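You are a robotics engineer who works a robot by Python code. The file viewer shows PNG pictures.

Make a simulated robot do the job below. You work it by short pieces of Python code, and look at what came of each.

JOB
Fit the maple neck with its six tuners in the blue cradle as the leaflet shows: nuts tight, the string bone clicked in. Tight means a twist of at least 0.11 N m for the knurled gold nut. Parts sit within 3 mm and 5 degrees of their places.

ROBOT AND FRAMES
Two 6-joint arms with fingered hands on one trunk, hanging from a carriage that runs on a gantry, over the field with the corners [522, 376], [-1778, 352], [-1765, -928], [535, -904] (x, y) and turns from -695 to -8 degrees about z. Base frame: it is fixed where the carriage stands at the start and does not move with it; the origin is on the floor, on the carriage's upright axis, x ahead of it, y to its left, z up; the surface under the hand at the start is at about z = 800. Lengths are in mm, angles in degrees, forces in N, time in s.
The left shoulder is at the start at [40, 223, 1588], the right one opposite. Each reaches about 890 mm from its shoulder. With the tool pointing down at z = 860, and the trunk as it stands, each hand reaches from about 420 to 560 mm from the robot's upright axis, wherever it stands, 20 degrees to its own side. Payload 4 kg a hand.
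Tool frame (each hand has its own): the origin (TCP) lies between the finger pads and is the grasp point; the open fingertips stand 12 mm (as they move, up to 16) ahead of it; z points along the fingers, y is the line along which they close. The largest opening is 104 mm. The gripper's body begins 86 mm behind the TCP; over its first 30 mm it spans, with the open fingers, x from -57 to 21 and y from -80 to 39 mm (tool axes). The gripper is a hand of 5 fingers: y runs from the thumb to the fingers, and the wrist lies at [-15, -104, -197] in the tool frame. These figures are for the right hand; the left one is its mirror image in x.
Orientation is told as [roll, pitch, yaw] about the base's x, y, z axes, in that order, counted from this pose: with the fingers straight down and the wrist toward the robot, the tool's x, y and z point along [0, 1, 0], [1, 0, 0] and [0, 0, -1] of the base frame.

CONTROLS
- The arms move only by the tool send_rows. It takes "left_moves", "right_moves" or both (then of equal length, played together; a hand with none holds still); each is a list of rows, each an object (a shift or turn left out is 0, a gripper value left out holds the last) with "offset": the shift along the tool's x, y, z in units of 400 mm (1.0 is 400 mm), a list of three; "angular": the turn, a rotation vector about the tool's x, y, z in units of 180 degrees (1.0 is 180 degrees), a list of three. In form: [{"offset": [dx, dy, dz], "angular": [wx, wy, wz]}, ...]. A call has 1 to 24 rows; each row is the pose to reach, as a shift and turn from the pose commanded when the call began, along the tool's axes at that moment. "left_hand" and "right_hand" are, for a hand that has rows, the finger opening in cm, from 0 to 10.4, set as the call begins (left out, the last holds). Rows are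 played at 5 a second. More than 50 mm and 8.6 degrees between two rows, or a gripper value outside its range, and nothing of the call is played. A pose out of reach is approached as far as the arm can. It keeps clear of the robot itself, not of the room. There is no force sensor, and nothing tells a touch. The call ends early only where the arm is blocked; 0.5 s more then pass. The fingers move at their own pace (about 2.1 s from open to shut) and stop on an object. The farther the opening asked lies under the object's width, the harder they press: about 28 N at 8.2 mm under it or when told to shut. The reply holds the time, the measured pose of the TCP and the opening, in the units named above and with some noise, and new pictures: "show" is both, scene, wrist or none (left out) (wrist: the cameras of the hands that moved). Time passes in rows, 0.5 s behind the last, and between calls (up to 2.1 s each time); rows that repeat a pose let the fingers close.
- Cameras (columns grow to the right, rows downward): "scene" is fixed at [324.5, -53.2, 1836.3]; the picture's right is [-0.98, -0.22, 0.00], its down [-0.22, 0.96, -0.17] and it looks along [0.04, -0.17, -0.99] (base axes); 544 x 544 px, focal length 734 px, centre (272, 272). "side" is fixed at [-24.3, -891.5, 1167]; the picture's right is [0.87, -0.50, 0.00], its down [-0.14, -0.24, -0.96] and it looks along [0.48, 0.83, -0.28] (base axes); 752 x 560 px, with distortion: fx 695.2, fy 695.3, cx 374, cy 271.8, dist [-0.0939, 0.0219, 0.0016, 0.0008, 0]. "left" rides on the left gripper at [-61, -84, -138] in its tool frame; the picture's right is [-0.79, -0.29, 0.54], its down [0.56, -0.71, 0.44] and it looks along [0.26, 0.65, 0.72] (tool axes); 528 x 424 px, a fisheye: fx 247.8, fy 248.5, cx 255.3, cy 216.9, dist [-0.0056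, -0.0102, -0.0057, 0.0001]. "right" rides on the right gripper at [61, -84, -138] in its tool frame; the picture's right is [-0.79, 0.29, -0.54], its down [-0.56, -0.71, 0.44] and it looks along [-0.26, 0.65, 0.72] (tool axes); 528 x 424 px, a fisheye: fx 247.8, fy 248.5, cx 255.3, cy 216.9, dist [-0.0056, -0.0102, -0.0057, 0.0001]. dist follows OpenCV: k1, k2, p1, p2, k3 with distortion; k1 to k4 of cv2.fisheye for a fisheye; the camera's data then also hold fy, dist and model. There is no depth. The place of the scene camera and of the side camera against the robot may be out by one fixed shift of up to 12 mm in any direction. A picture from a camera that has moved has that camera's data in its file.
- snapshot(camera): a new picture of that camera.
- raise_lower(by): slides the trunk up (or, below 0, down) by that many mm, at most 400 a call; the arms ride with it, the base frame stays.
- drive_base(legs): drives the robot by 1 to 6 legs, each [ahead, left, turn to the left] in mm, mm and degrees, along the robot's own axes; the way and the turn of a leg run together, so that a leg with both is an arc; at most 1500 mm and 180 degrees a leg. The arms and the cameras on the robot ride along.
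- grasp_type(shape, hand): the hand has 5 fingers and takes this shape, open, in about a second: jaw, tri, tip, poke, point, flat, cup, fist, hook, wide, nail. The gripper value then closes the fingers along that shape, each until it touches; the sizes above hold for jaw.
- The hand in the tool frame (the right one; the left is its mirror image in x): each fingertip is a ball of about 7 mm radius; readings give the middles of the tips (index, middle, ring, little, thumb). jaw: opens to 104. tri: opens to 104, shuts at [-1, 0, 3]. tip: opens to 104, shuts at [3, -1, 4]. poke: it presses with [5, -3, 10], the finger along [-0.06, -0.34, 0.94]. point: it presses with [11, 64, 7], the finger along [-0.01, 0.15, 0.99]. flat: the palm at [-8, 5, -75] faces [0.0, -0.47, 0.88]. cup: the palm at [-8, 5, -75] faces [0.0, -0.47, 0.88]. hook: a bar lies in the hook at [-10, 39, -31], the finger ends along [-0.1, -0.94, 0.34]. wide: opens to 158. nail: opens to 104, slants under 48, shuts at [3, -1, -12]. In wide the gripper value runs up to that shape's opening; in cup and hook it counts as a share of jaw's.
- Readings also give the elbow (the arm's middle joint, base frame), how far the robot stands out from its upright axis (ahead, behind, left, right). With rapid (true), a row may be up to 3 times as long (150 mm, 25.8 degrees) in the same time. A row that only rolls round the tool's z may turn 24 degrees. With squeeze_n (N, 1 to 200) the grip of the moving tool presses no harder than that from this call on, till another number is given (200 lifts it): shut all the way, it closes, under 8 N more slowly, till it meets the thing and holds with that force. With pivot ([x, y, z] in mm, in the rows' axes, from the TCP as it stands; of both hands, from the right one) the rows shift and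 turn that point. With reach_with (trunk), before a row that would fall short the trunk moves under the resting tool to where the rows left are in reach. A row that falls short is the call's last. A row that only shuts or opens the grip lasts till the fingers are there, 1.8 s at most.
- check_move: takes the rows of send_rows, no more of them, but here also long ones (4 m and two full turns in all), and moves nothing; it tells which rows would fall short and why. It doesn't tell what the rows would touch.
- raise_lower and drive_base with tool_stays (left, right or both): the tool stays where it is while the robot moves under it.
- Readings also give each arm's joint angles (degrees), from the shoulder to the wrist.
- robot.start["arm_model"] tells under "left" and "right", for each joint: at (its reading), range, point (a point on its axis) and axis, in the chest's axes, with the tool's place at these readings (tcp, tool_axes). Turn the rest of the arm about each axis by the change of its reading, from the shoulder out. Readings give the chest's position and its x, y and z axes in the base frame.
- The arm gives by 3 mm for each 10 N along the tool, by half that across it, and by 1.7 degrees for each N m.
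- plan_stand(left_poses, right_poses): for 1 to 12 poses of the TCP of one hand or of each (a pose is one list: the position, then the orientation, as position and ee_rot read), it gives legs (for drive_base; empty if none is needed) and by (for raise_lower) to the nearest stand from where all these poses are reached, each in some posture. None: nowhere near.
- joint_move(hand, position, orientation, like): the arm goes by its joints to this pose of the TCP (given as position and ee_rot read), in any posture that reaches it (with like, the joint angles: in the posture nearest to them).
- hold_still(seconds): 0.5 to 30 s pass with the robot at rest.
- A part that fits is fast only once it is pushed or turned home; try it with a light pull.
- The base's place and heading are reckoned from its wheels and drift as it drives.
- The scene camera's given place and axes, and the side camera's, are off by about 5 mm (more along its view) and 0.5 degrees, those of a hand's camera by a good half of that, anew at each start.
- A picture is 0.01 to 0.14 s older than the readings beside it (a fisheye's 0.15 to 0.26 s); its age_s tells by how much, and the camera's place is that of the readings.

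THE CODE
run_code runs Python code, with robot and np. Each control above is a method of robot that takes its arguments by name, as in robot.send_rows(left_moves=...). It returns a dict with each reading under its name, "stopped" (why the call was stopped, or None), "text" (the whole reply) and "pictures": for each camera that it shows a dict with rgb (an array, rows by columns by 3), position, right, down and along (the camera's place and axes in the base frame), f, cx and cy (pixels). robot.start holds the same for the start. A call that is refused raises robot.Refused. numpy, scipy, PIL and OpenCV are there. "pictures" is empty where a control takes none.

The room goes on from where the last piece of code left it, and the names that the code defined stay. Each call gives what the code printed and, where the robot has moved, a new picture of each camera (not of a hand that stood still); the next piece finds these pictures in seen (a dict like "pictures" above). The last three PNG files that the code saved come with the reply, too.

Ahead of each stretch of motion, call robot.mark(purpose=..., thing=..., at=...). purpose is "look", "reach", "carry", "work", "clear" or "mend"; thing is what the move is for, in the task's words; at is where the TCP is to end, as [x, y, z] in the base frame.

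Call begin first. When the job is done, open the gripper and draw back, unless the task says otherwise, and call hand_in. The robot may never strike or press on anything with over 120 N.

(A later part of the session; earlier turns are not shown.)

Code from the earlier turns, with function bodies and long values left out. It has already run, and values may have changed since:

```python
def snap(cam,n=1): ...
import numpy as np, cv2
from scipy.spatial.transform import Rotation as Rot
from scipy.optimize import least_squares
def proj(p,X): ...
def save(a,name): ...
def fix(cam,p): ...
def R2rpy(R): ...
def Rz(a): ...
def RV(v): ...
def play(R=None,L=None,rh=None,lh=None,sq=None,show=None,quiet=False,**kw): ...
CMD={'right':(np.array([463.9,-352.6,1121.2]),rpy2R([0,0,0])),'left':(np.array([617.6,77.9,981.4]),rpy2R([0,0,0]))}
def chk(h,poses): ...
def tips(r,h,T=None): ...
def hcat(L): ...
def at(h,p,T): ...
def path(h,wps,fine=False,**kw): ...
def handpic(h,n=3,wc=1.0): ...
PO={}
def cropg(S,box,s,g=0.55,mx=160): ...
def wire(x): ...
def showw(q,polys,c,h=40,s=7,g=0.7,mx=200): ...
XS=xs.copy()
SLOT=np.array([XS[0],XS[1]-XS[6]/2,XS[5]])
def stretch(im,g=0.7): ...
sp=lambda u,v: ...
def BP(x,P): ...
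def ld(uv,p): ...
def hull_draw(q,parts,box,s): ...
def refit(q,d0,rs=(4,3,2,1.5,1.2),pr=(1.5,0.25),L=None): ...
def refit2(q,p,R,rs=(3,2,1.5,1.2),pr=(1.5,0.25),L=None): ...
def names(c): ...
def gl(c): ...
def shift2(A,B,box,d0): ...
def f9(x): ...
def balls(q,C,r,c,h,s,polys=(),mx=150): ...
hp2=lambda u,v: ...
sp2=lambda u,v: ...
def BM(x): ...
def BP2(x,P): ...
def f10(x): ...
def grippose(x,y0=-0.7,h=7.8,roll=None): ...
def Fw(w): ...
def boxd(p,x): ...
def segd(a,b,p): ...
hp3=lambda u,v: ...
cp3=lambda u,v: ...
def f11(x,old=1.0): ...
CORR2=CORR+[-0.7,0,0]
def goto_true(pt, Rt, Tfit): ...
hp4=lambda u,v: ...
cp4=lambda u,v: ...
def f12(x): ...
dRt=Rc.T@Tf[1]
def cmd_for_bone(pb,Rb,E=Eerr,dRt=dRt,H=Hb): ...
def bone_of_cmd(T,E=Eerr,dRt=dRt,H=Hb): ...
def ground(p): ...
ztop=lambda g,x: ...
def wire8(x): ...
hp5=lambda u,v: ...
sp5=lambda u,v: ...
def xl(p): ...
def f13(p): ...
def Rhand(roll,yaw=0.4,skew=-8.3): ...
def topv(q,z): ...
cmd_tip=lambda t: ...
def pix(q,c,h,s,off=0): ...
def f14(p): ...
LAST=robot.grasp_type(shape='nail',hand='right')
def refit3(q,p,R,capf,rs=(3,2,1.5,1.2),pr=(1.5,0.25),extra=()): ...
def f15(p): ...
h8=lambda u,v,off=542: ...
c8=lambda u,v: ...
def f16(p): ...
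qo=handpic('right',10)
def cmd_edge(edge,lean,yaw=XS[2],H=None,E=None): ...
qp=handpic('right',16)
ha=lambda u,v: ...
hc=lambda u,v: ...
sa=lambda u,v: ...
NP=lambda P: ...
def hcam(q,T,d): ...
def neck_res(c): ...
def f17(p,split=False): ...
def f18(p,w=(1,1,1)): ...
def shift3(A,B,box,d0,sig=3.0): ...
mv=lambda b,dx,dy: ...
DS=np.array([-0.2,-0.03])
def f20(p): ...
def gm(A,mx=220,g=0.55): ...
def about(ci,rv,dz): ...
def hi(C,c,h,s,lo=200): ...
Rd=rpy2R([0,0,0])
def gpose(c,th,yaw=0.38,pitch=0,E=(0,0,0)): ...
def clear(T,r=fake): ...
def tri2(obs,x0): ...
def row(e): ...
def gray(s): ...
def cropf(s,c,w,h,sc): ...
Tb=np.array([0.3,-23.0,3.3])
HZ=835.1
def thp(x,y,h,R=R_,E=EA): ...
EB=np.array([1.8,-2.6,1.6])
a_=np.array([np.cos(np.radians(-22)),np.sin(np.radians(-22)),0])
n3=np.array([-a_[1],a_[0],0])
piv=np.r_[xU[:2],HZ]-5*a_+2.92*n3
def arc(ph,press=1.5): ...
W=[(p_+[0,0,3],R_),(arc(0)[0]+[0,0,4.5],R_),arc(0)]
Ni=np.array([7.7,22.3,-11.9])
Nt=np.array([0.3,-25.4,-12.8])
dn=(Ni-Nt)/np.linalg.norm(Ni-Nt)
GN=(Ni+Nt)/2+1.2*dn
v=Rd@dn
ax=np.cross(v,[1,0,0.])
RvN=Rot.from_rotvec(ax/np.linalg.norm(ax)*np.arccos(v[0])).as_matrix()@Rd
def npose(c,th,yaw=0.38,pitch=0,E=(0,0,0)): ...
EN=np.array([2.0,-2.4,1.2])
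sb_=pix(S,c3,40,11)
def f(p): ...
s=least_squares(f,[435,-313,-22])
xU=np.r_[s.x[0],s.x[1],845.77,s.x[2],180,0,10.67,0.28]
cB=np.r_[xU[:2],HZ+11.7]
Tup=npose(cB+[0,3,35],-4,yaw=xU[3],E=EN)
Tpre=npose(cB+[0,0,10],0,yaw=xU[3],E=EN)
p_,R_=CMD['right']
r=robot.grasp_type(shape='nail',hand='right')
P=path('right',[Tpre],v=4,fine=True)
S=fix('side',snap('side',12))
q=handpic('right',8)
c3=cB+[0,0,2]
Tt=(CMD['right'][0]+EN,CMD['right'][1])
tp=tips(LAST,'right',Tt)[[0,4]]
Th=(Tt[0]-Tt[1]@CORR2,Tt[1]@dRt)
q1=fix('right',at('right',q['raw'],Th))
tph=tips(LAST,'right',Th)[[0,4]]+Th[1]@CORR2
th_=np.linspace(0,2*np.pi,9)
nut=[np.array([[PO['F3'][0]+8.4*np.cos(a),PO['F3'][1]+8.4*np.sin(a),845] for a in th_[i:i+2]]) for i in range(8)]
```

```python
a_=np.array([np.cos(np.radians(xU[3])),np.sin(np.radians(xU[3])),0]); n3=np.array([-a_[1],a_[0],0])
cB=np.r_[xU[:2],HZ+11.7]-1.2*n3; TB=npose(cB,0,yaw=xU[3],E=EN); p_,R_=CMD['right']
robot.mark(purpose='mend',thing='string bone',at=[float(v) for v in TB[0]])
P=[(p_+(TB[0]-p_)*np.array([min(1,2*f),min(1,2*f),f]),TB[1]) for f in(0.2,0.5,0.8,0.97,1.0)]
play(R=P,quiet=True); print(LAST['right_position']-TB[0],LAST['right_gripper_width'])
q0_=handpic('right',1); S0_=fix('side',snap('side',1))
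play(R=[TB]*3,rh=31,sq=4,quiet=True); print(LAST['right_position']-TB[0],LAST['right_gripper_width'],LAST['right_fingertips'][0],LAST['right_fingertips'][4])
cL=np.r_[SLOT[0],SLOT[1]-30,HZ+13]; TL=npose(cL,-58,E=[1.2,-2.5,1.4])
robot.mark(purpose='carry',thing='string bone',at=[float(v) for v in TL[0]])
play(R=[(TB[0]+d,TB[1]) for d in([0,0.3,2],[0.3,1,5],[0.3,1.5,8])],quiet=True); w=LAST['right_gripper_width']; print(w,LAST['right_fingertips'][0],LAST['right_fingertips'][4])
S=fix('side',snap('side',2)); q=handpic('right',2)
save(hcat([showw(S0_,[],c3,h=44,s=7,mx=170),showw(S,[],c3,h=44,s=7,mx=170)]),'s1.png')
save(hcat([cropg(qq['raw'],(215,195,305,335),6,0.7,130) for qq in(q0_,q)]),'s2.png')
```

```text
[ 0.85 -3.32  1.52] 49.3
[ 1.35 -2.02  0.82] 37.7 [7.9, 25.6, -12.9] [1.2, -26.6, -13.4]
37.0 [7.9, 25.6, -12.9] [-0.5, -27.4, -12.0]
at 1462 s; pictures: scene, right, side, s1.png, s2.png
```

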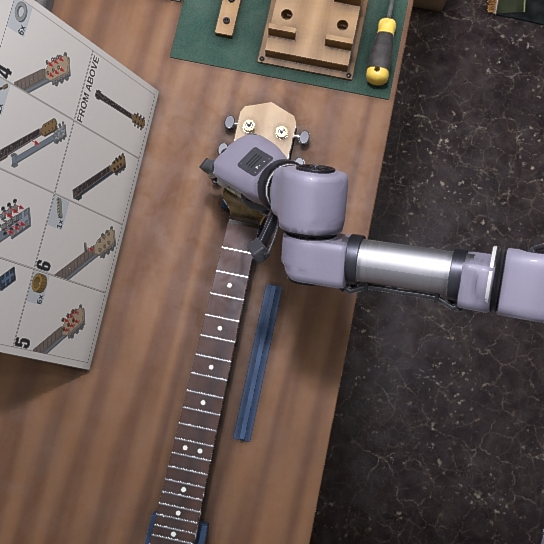

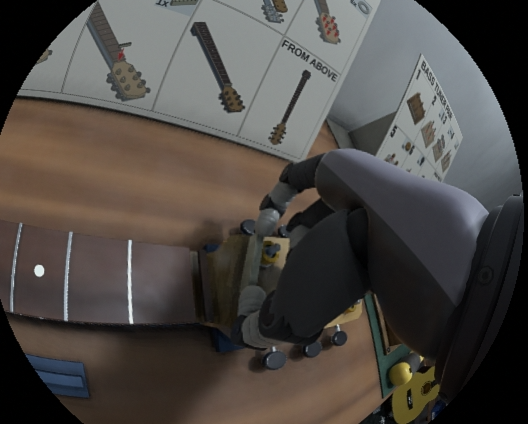

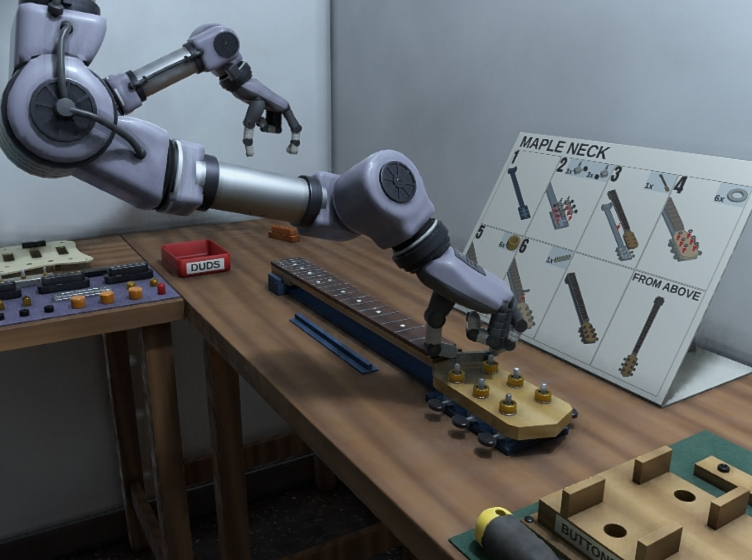

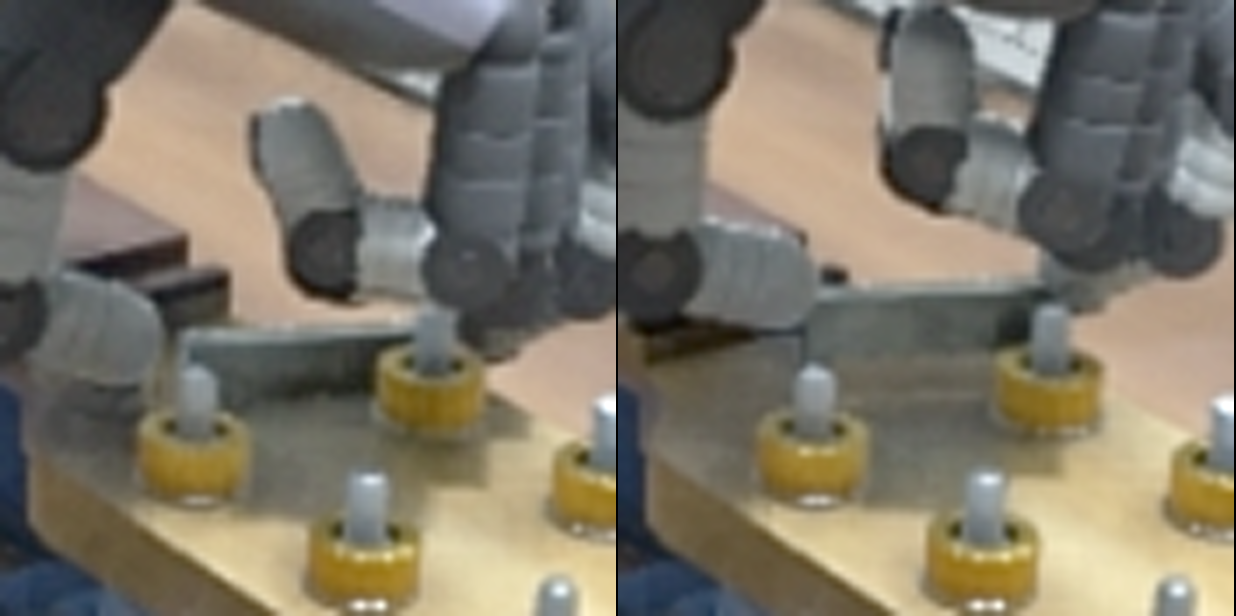

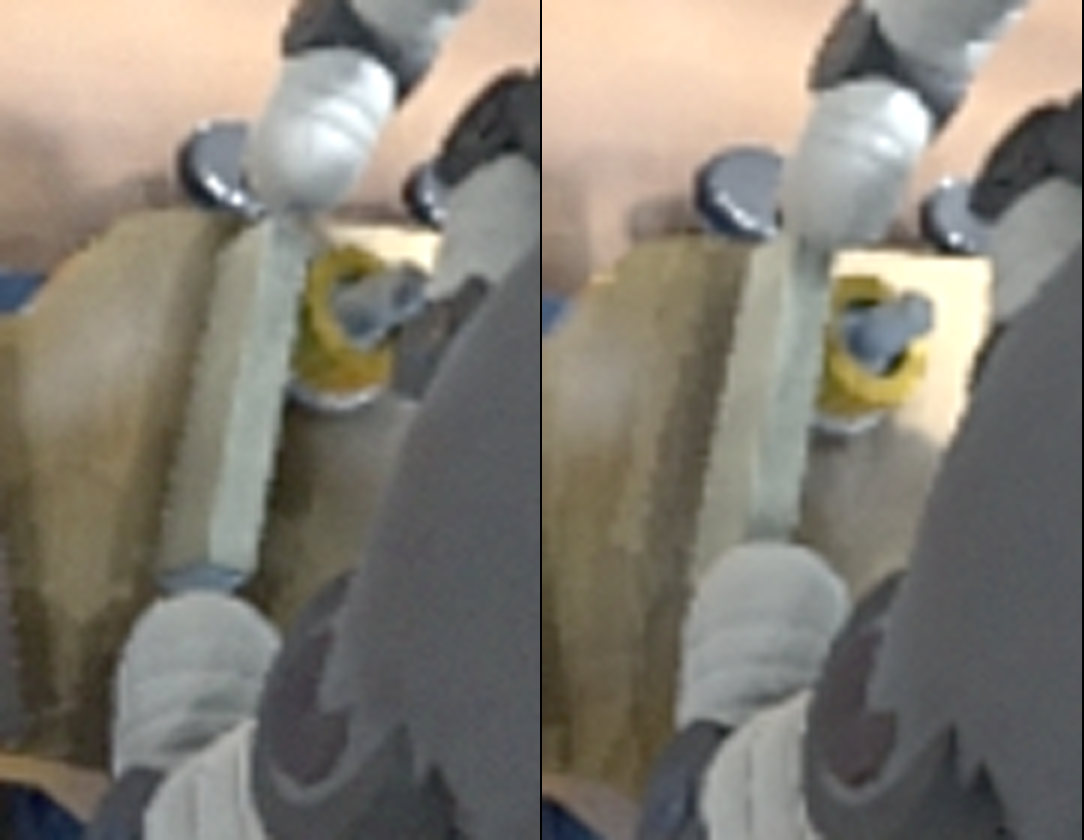

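```python
cg=cB+[0.3,1.5,8]; Eg=np.array([1.2,-2.5,1.4])
P=[]
for f in np.r_[0.04,np.linspace(0.15,0.92,7),0.985,1]:
    c_=cg+(cL-cg)*np.array([f,min(1,1.3*f),f**2]); P.append(npose(c_,-58*f,yaw=xU[3]+(0.38-xU[3])*f,E=EN+(Eg-EN)*f))
play(R=P,quiet=True); print(LAST['stopped'],LAST['right_position']-CMD['right'][0],LAST['right_gripper_width'],LAST['right_fingertips'][0],LAST['right_fingertips'][4])
S=fix('side',snap('side',4)); q=handpic('right',2); C=fix('scene',snap('scene',3)); c3=cL-[0,4,4]
Tt=(CMD['right'][0]+Eg,CMD['right'][1]); tp=tips(LAST,'right',Tt)[[0,4]]
Rb=Rz(0.38)@RV([-58,0,0]); xH=np.r_[cL+Rb@[0,0,-1.0],0.38,122,0,10.67,0.28]
save(hcat([showw(S,[],c3,h=36,s=12,mx=220),balls(S,tp,7,c3,36,12,wire8(xH),mx=220)]),'s1.png')
```

```text
None [ 3.23 -1.74  2.26] 37.0 [7.9, 25.6, -12.9] [-0.5, -27.4, -12.0]
at 1465 s; pictures: scene, right, side, s1.png
```

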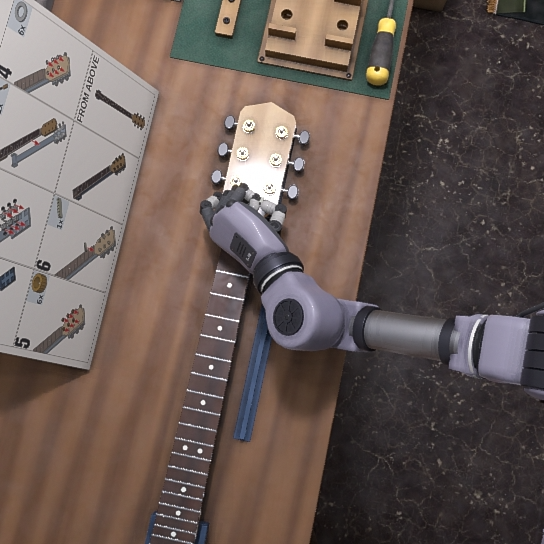

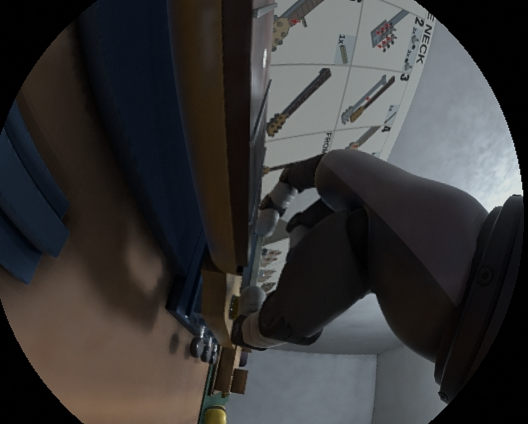

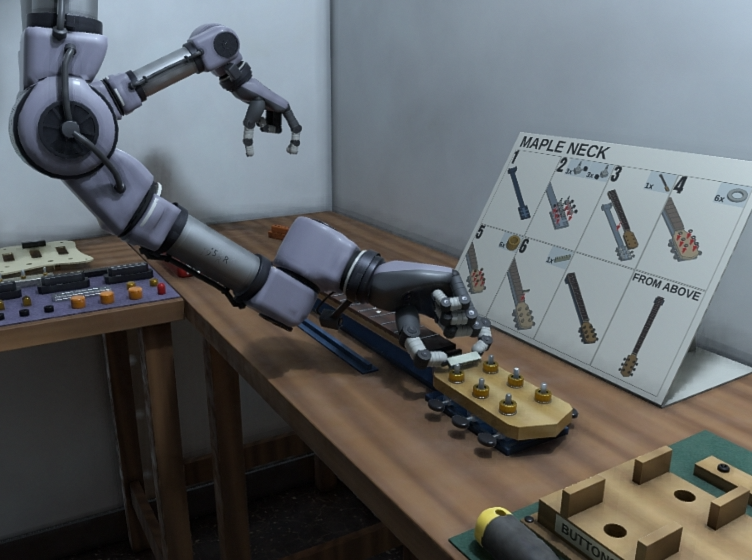

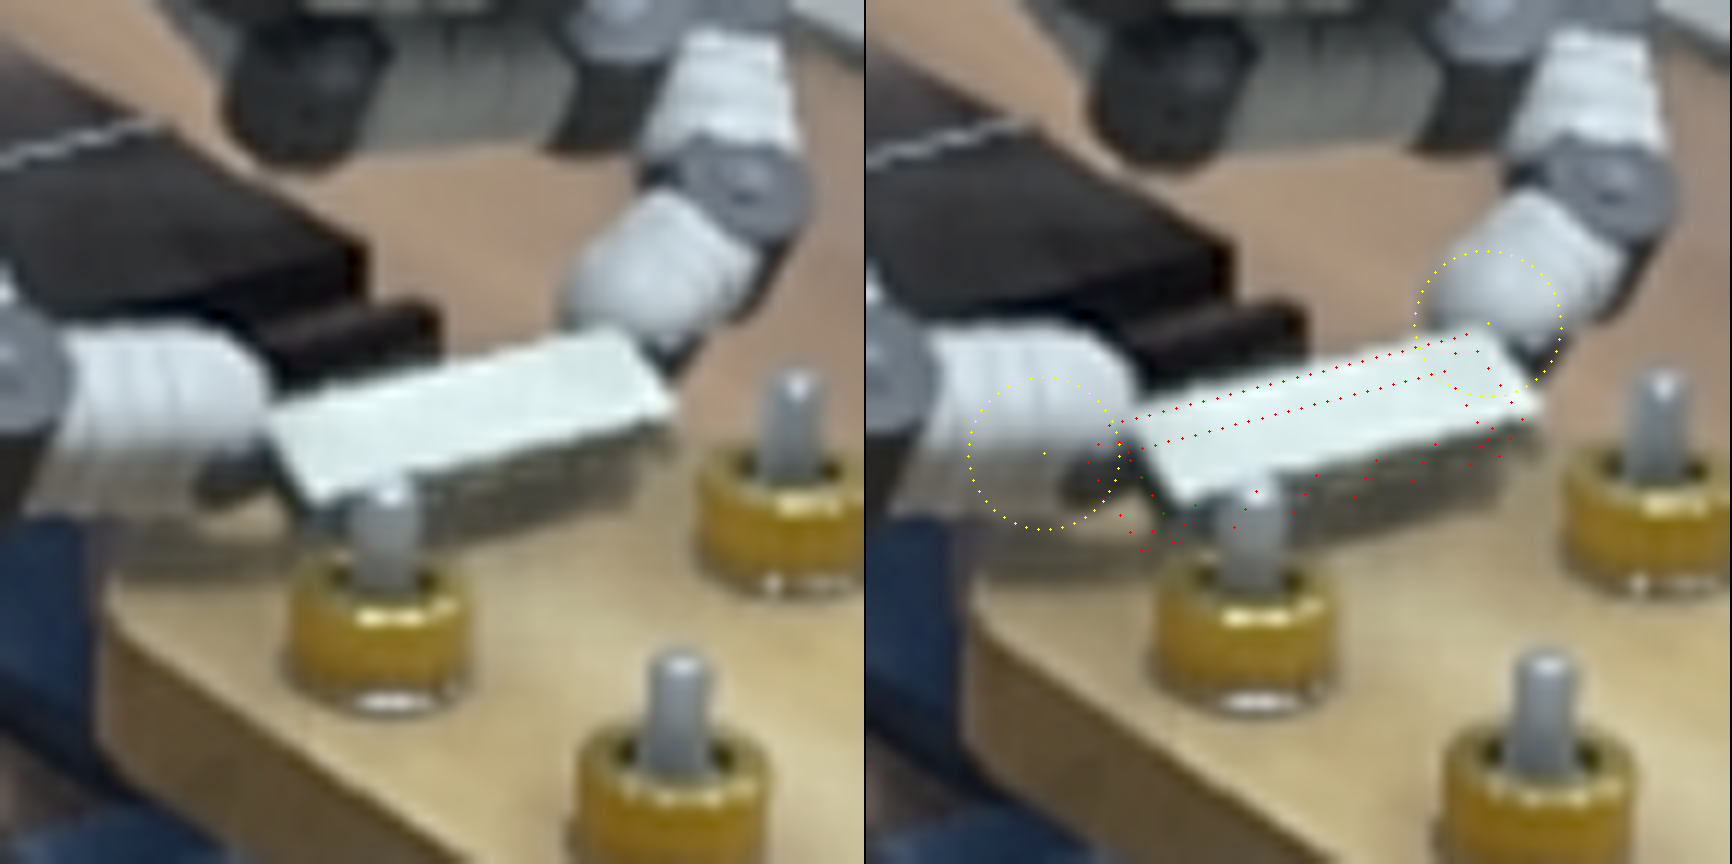

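```python
p_,R_=CMD['right']
robot.mark(purpose='carry',thing='string bone',at=[float(v) for v in p_+[-1.5,0,-4.7]])
play(R=[(p_+np.array([-1.5,0,-4.7])*f,R_) for f in(0.3,0.7,0.95,1.0)],quiet=True); print(LAST['right_position']-CMD['right'][0],LAST['right_gripper_width'])
S0_=fix('side',snap('side',1))
p_,R_=CMD['right']
play(R=[(p_,R_)]*2,rh=50,sq=200,quiet=True); print(LAST['right_gripper_width'])
S1_=fix('side',snap('side',1))
c0=cL+[-1.5,0,-4.7]; c1=np.r_[SLOT[0],SLOT[1]-35.5,HZ+15]
P=[npose(c0+(c1-c0)*np.array([f,f**2,min(1,2.5*f)]),-58*(1-f),E=Eg+(EN-Eg)*f) for f in np.r_[0.04,np.linspace(0.15,0.92,7),0.985,1]]
robot.mark(purpose='reach',thing='string bone',at=[float(v) for v in P[-1][0]])
play(R=P,quiet=True); print(LAST['stopped'],LAST['right_position']-CMD['right'][0],LAST['right_gripper_width'],LAST['right_fingertips'][0],LAST['right_fingertips'][4])
S=fix('side',snap('side',12)); q=handpic('right',8); c3=c1-[0,0,8]
save(hcat([showw(s_,[],c3,h=36,s=8,mx=200) for s_ in(S0_,S1_)]),'s0.png')
save(hcat([showw(S,[],c3,h=44,s=10,mx=150),showw(q,[],c3,h=62,s=7,mx=150)]),'s1.png')
```

```text
[ 2.43 -1.34  1.36] 36.6
49.4
None [ 1.78 -0.41  2.22] 49.4 [9.1, 30.4, -11.2] [-0.3, -32.9, -11.6]
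at 1469 s; pictures: scene, right, side, s0.png, s1.png
```

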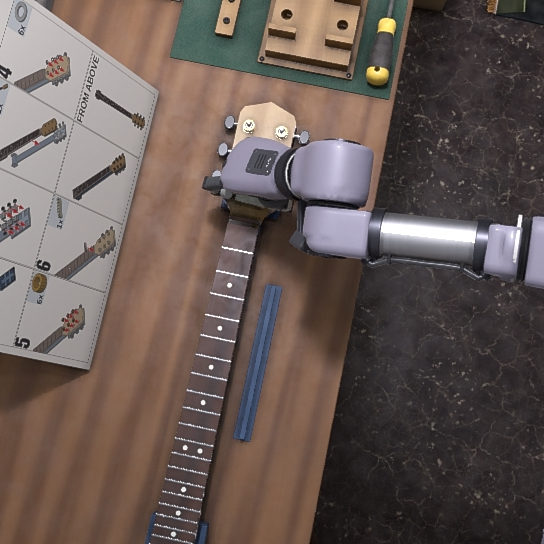

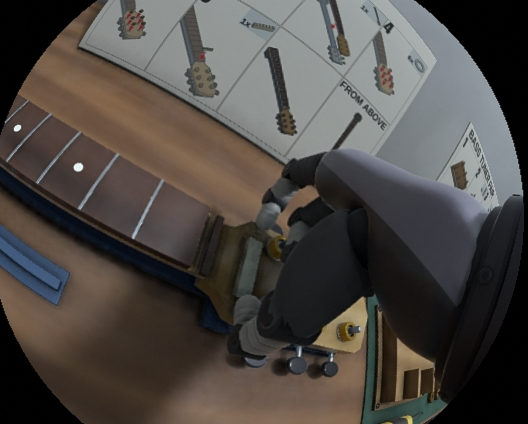

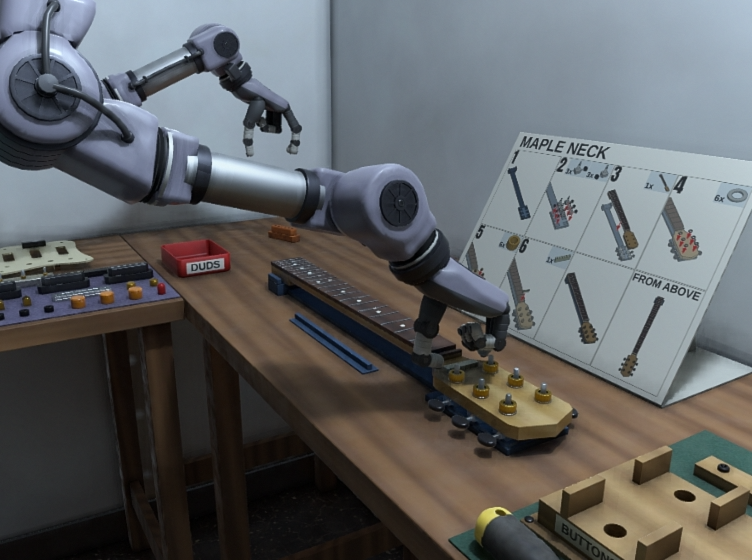

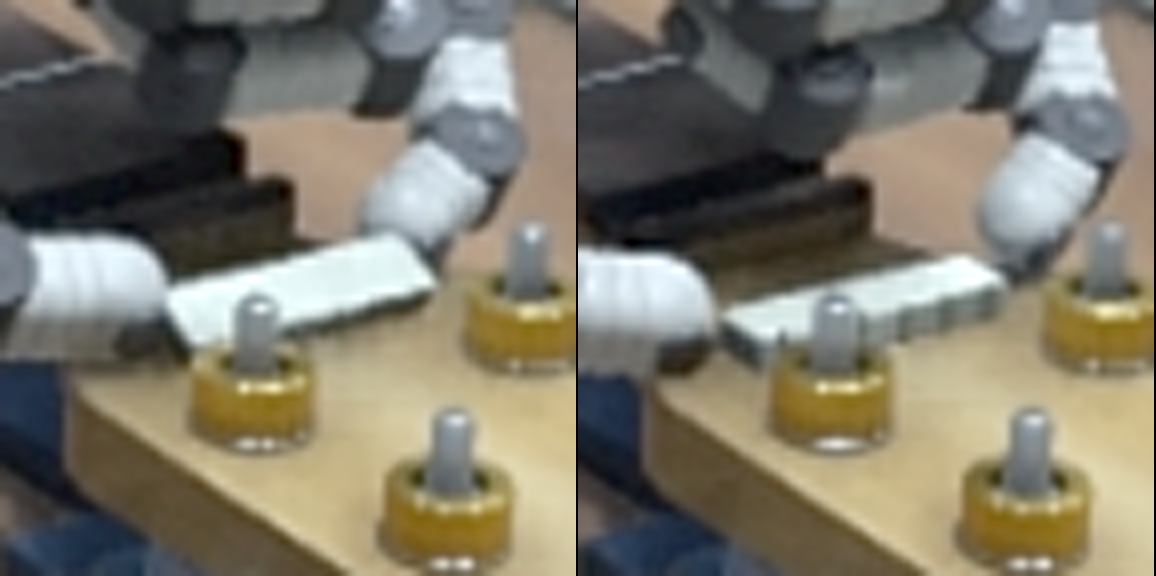

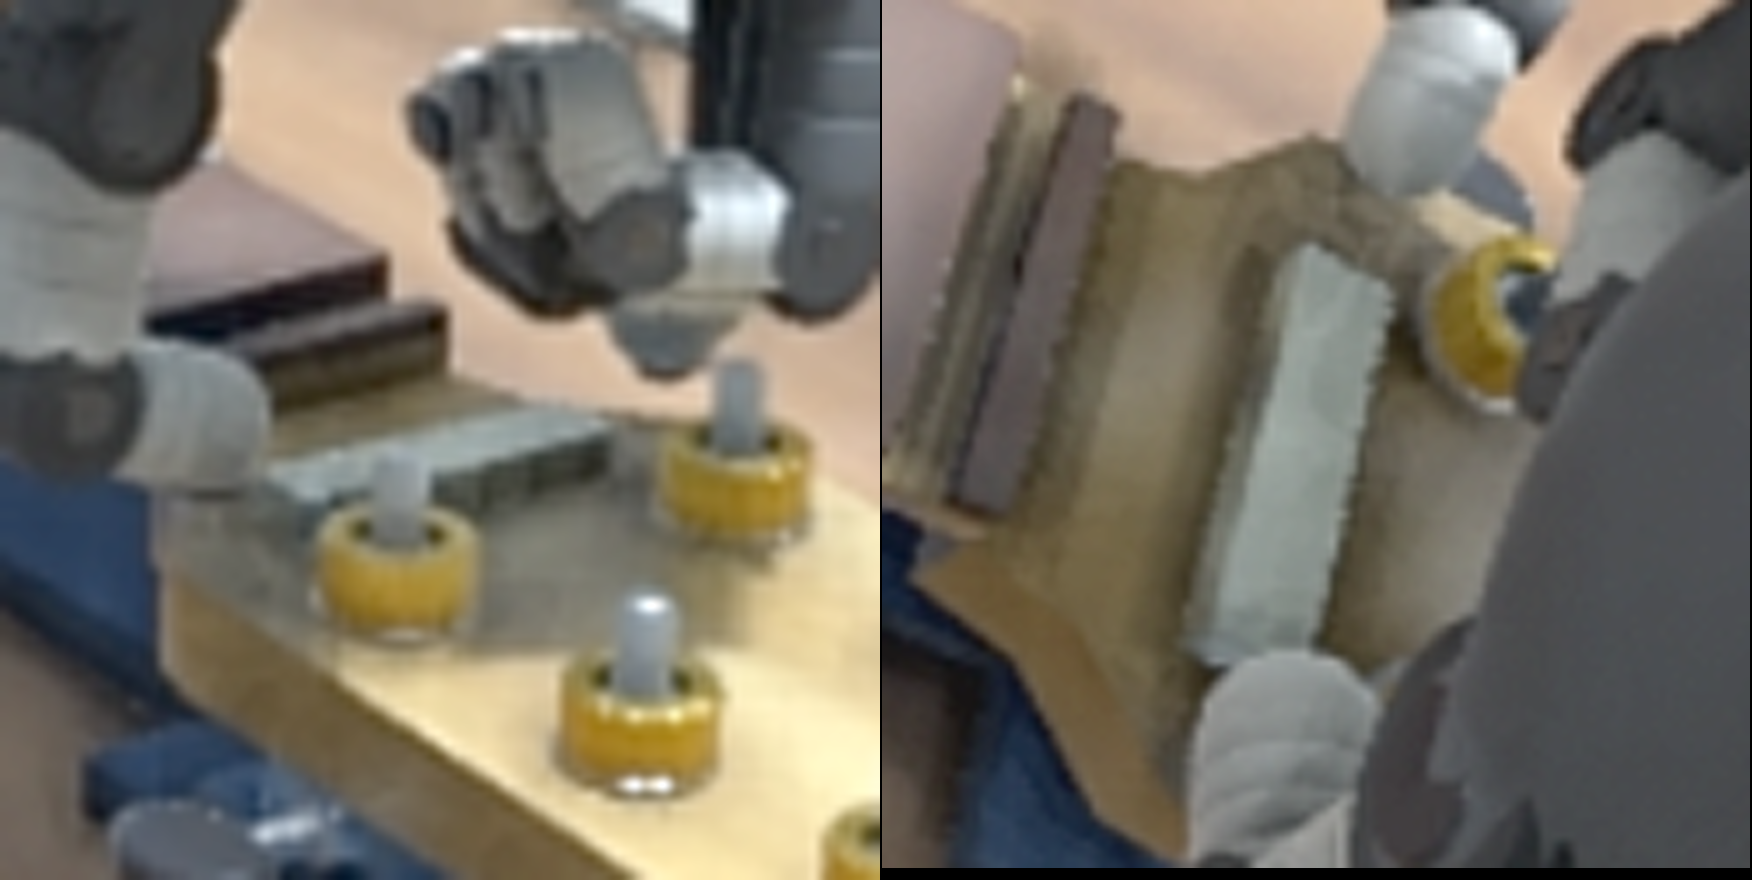

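```python
sb_=pix(S,c3,44,10); hb=pix(q,c3,62,7,off=882)
Tt=(CMD['right'][0]+EN,CMD['right'][1]); tp=tips(LAST,'right',Tt)[[0,4]]
Th=(Tt[0]-Tt[1]@CORR2,Tt[1]@dRt); q1=fix('right',at('right',q['raw'],Th)); tph=tips(LAST,'right',Th)[[0,4]]+Th[1]@CORR2
# roll 90: bone's +y points up, its top points to -y
os_=[([21.25,2.92,10.39],(612,428)),([21.25,2.92,0],(563,401)),([-21.25,2.92,10.39],(308,497)),([-21.25,2.92,0],(265,470)),([21.25,-2.92,10.39],(611,470))]
oh=[([21.25,2.92,0],(1310,243)),([21.25,2.92,10.39],(1397,287)),([-21.25,2.92,0],(1218,633)),([-21.25,-2.92,0],(1185,640))]
def f(p):
    x=np.r_[p[0],p[1],HZ+2.92,p[2],90,0,10.67,0.28]
    return np.concatenate([proj(S,BP2(x,[a]))[0]+DS-sb_(*b) for a,b in os_]+[proj(q1,BP2(x,[a]))[0]+p[3:5]-hb(*b) for a,b in oh]+[p[3:5]/3])
s=least_squares(f,[421,-304,0,0,0]); print(s.x.round(2),(s.x[:2]-SLOT[:2]).round(1),s.fun.round(1))
xL=np.r_[s.x[0],s.x[1],HZ+2.92,s.x[2],90,0,10.67,0.28]
print('tips in bone axes',((tp-xL[:3])@BM(xL)).round(1))
nutw=lambda k:[np.array([[PO[k][0]+8.4*np.cos(a),PO[k][1]+8.4*np.sin(a),845] for a in th_[i:i+2]]) for i in range(8)]
save(hcat([balls(S,tp,7,c3,44,10,wire8(xL)+nut,mx=150),balls(q1,tph,7,c3,62,7,wire8(xL)[:10]+wire(XS)+nut,mx=150)]),'s1.png')
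```

```text
[ 421.59 -305.13   -2.5     2.26   -0.15] [ -0.1 -29.6] [ 0.7  0.   0.3 -0.5 -0.1  0.4 -0.9 -0.3  0.6  0.5  0.1 -0.6 -0.1 -0.5 -0.4  0.1  0.   1.   0.8 -0. ]
tips in bone axes [[ 31.4  11.5   4.1]
 [-32.5  10.7   6.9]]
at 1469 s; pictures: s1.png
```

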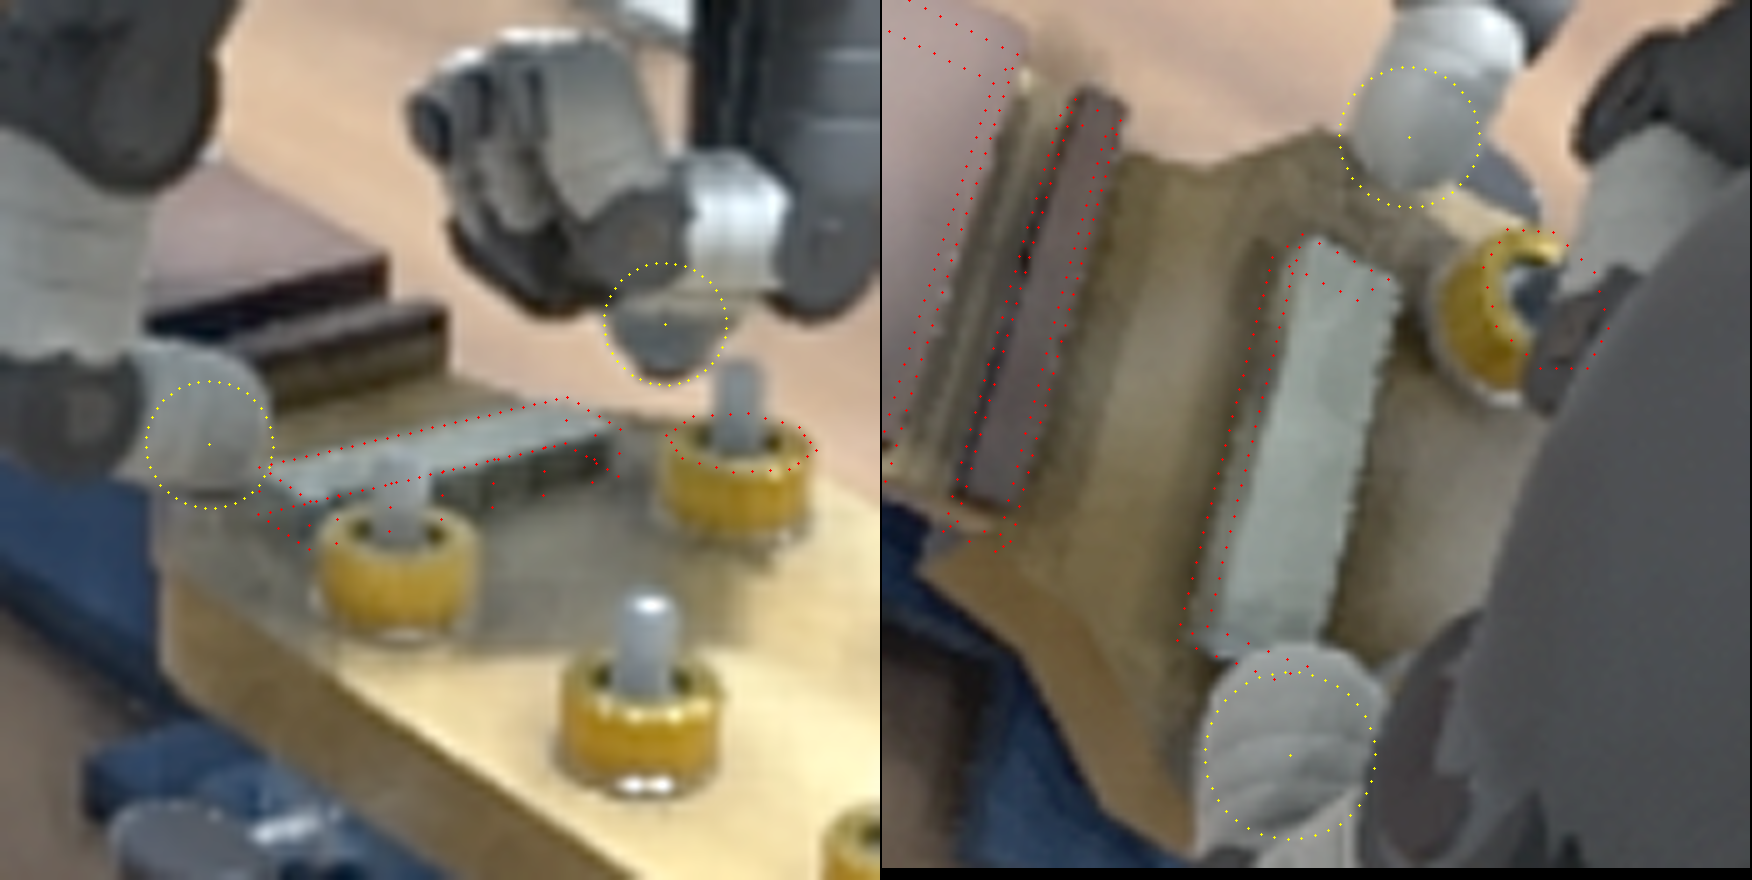

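```python
p_,R_=CMD['right']
TC=npose(np.r_[SLOT[0]+0.2,SLOT[1]-38.3,HZ+7.0],0,yaw=-2.2,E=[2.0,-2.4,2.0]); print(TC[0],R2rpy(TC[1]))
robot.mark(purpose='reach',thing='string bone',at=[float(v) for v in TC[0]])
P=[(p_+(TC[0]-p_)*np.array([min(1,1.7*f),min(1,1.7*f),f]),TC[1]) for f in(0.2,0.5,0.8,0.97,1.0)]
play(R=P,quiet=True); print(LAST['right_position']-TC[0],LAST['right_gripper_width'],LAST['right_fingertips'][0],LAST['right_fingertips'][4])
S=fix('side',snap('side',8)); q=handpic('right',8)
ims=[]
for qq in (qo,q):
    im=cropg(qq['raw'],(220,205,295,325),9,0.7,120).copy()
    for x in range(0,im.shape[1],45): im[:,x]=(im[:,x]*0.6+np.array([100,0,0])).astype(np.uint8)
    ims.append(im)
save(hcat(ims),'s2.png')
Tt=(CMD['right'][0]+[2,-2.4,2],CMD['right'][1]); tp=tips(LAST,'right',Tt)[[0,4]]; print('tips in bone axes',((tp-xL[:3])@BM(xL)).round(1))
save(hcat([showw(S,[],c3,h=40,s=10,mx=150),balls(S,tp,7,c3,40,10,wire8(xL),mx=150)]),'s1.png')
```

```text
[ 419.63 -315.58  827.78] [  0.08  -1.07 -11.02]
[ 2.37 -2.12  3.12] 49.2 [9.1, 30.4, -11.2] [-0.3, -32.9, -11.6]
tips in bone axes [[ 31.8   3.5   8.3]
 [-32.2   2.7   8.3]]
at 1472 s; pictures: scene, right, side, s2.png, s1.png
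```

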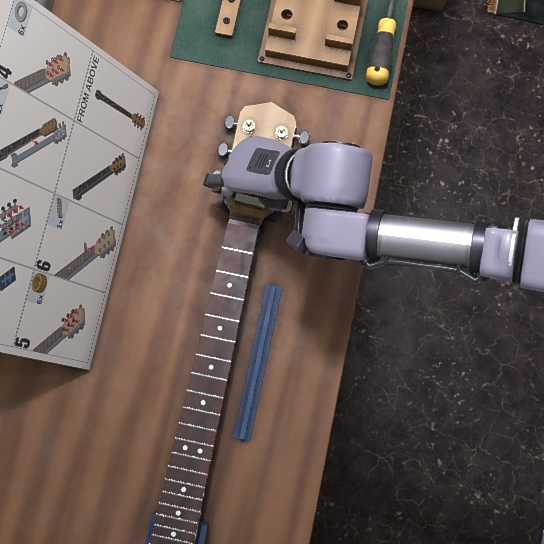

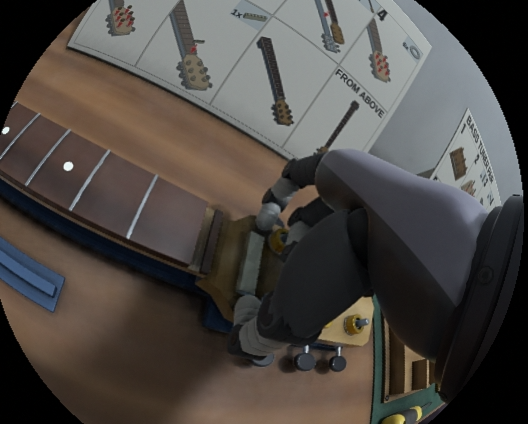

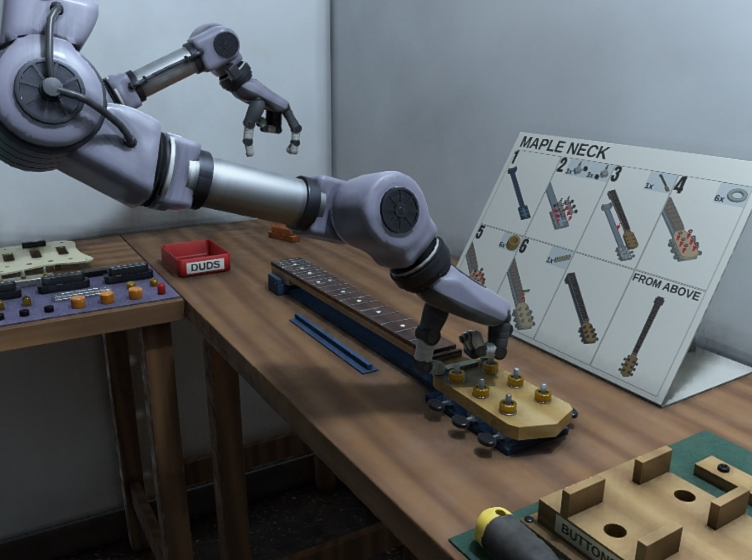

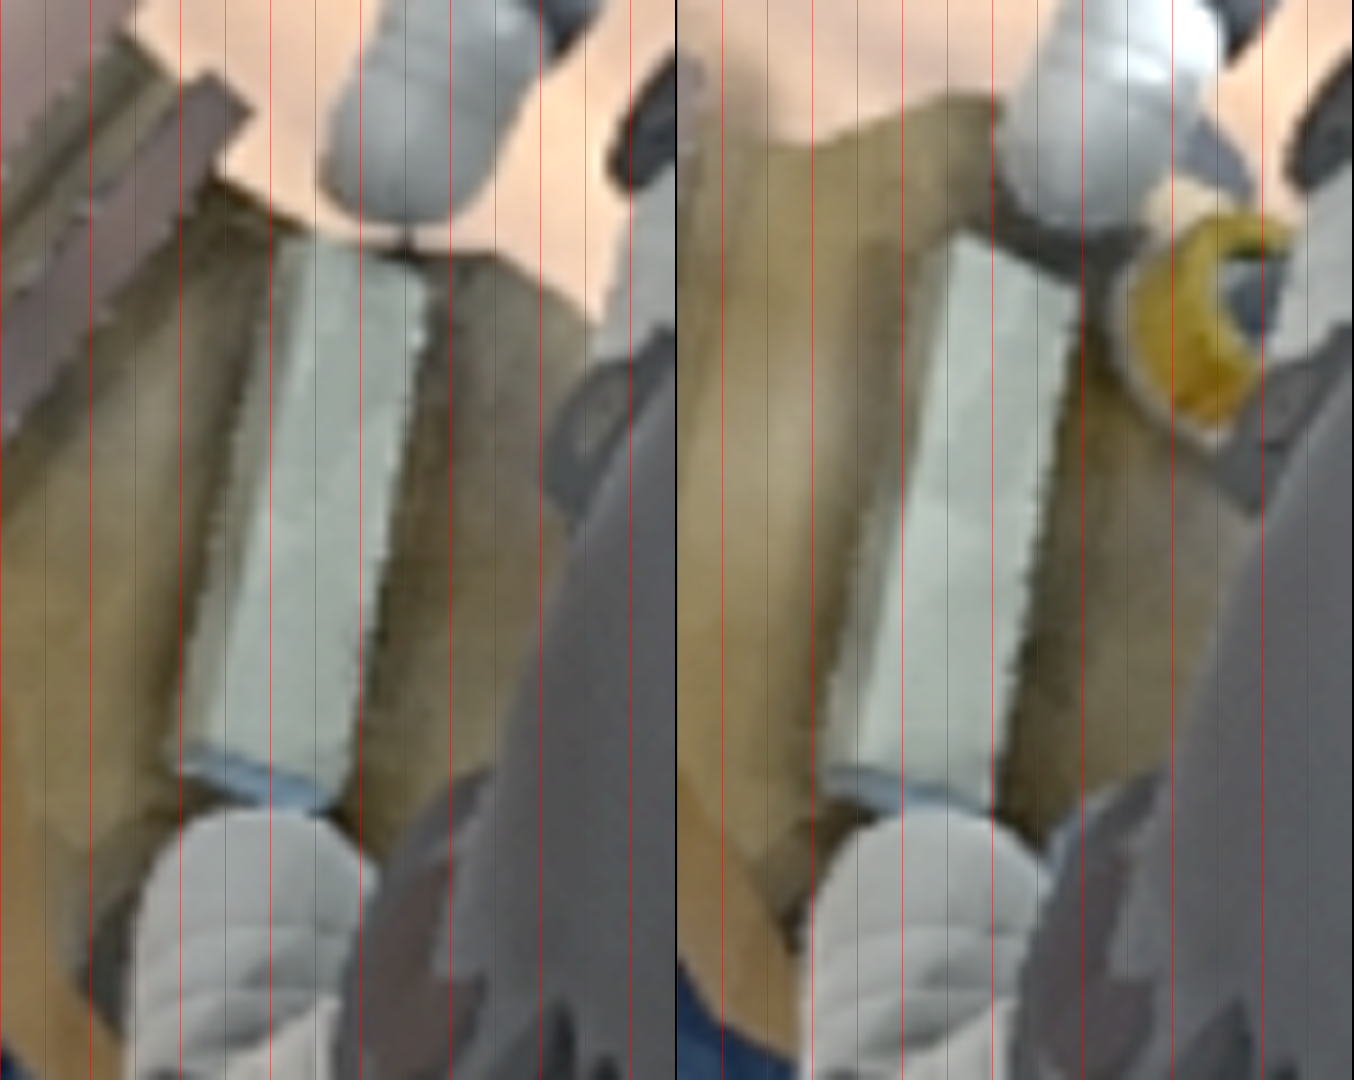

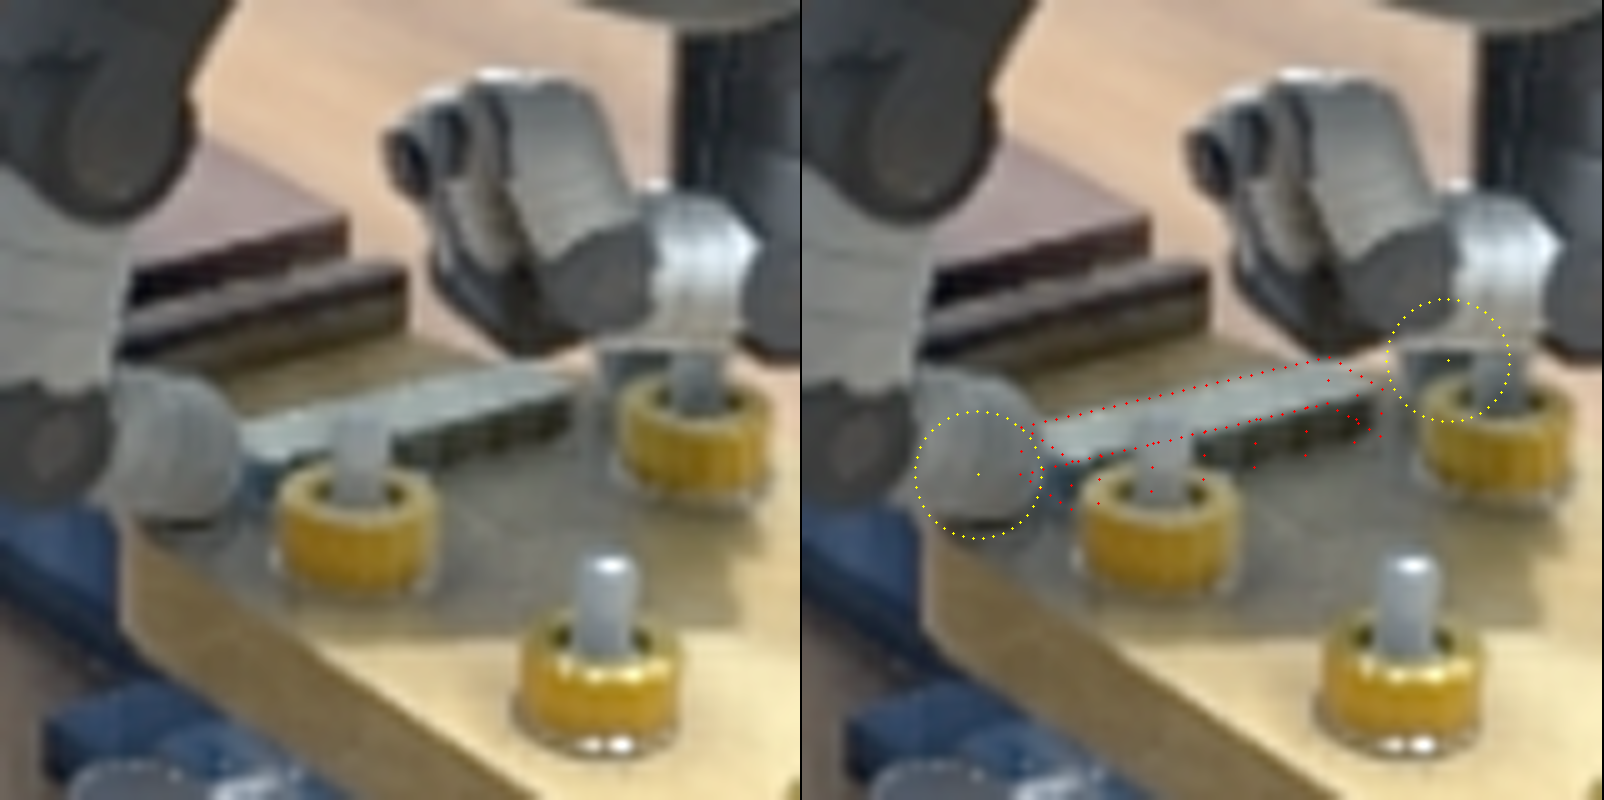

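```python
p_,R_=CMD['right']; pg=p_+[0,-0.5,0.1]
robot.mark(purpose='reach',thing='string bone',at=[float(v) for v in pg])
play(R=[(pg,R_)]*3,rh=31,sq=4,quiet=True); print(LAST['right_position']-pg,LAST['right_gripper_width'],LAST['right_fingertips'][0],LAST['right_fingertips'][4])
cS=SLOT+[0,0.5,20.5]; Es=np.array([1.6,-2.3,2.0]); E0=np.array([2.0,-2.4,2.0]); cg=pg+E0+R_@GN
robot.mark(purpose='carry',thing='string bone',at=[float(v) for v in npose(cS,-66,E=Es)[0]])
play(R=[(pg+d,R_) for d in([0,0,1.5],[0,0,4],[0,0.5,8])],quiet=True); w=LAST['right_gripper_width']; print(w,LAST['right_fingertips'][0],LAST['right_fingertips'][4])
q0_=handpic('right',1)
if 32.3<w<41:
    cg=cg+[0,0.5,8]; P=[]
    for f in np.r_[0.04,np.linspace(0.14,0.93,8),0.985,1]:
        c_=cg+(cS-cg)*np.array([f,f**1.3,0]); c_[2]=cg[2]+(cS[2]-cg[2])*min(1,2.2*f)+2.5*np.sin(np.pi*f)
        P.append(npose(c_,-66*f,yaw=-2.2+2.58*f,E=E0+(Es-E0)*f))
    play(R=P,quiet=True); print(LAST['stopped'],LAST['right_position']-CMD['right'][0],LAST['right_gripper_width'],LAST['right_fingertips'][0],LAST['right_fingertips'][4])
S=fix('side',snap('side',4)); q=handpic('right',2); C=fix('scene',snap('scene',3)); c3=SLOT+[0,0,12]
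save(hcat([showw(S,[],c3,h=36,s=12,mx=230),showw(C,[],c3,h=30,s=14,mx=255,g=1)]),'s1.png')
save(hcat([cropg(qq['raw'],(215,195,305,335),6,0.7,130) for qq in(q0_,q,qp)]),'s2.png')
```

```text
[ 2.87 -1.92  2.52] 38.1 [8.0, 25.0, -12.7] [0.4, -28.4, -12.8]
37.6 [8.0, 25.0, -12.7] [0.4, -28.4, -12.8]
None [ 1.62 -2.05  0.72] 31.2 [8.0, 22.1, -11.7] [-0.2, -24.5, -12.5]
at 1477 s; pictures: scene, right, side, s1.png, s2.png
```

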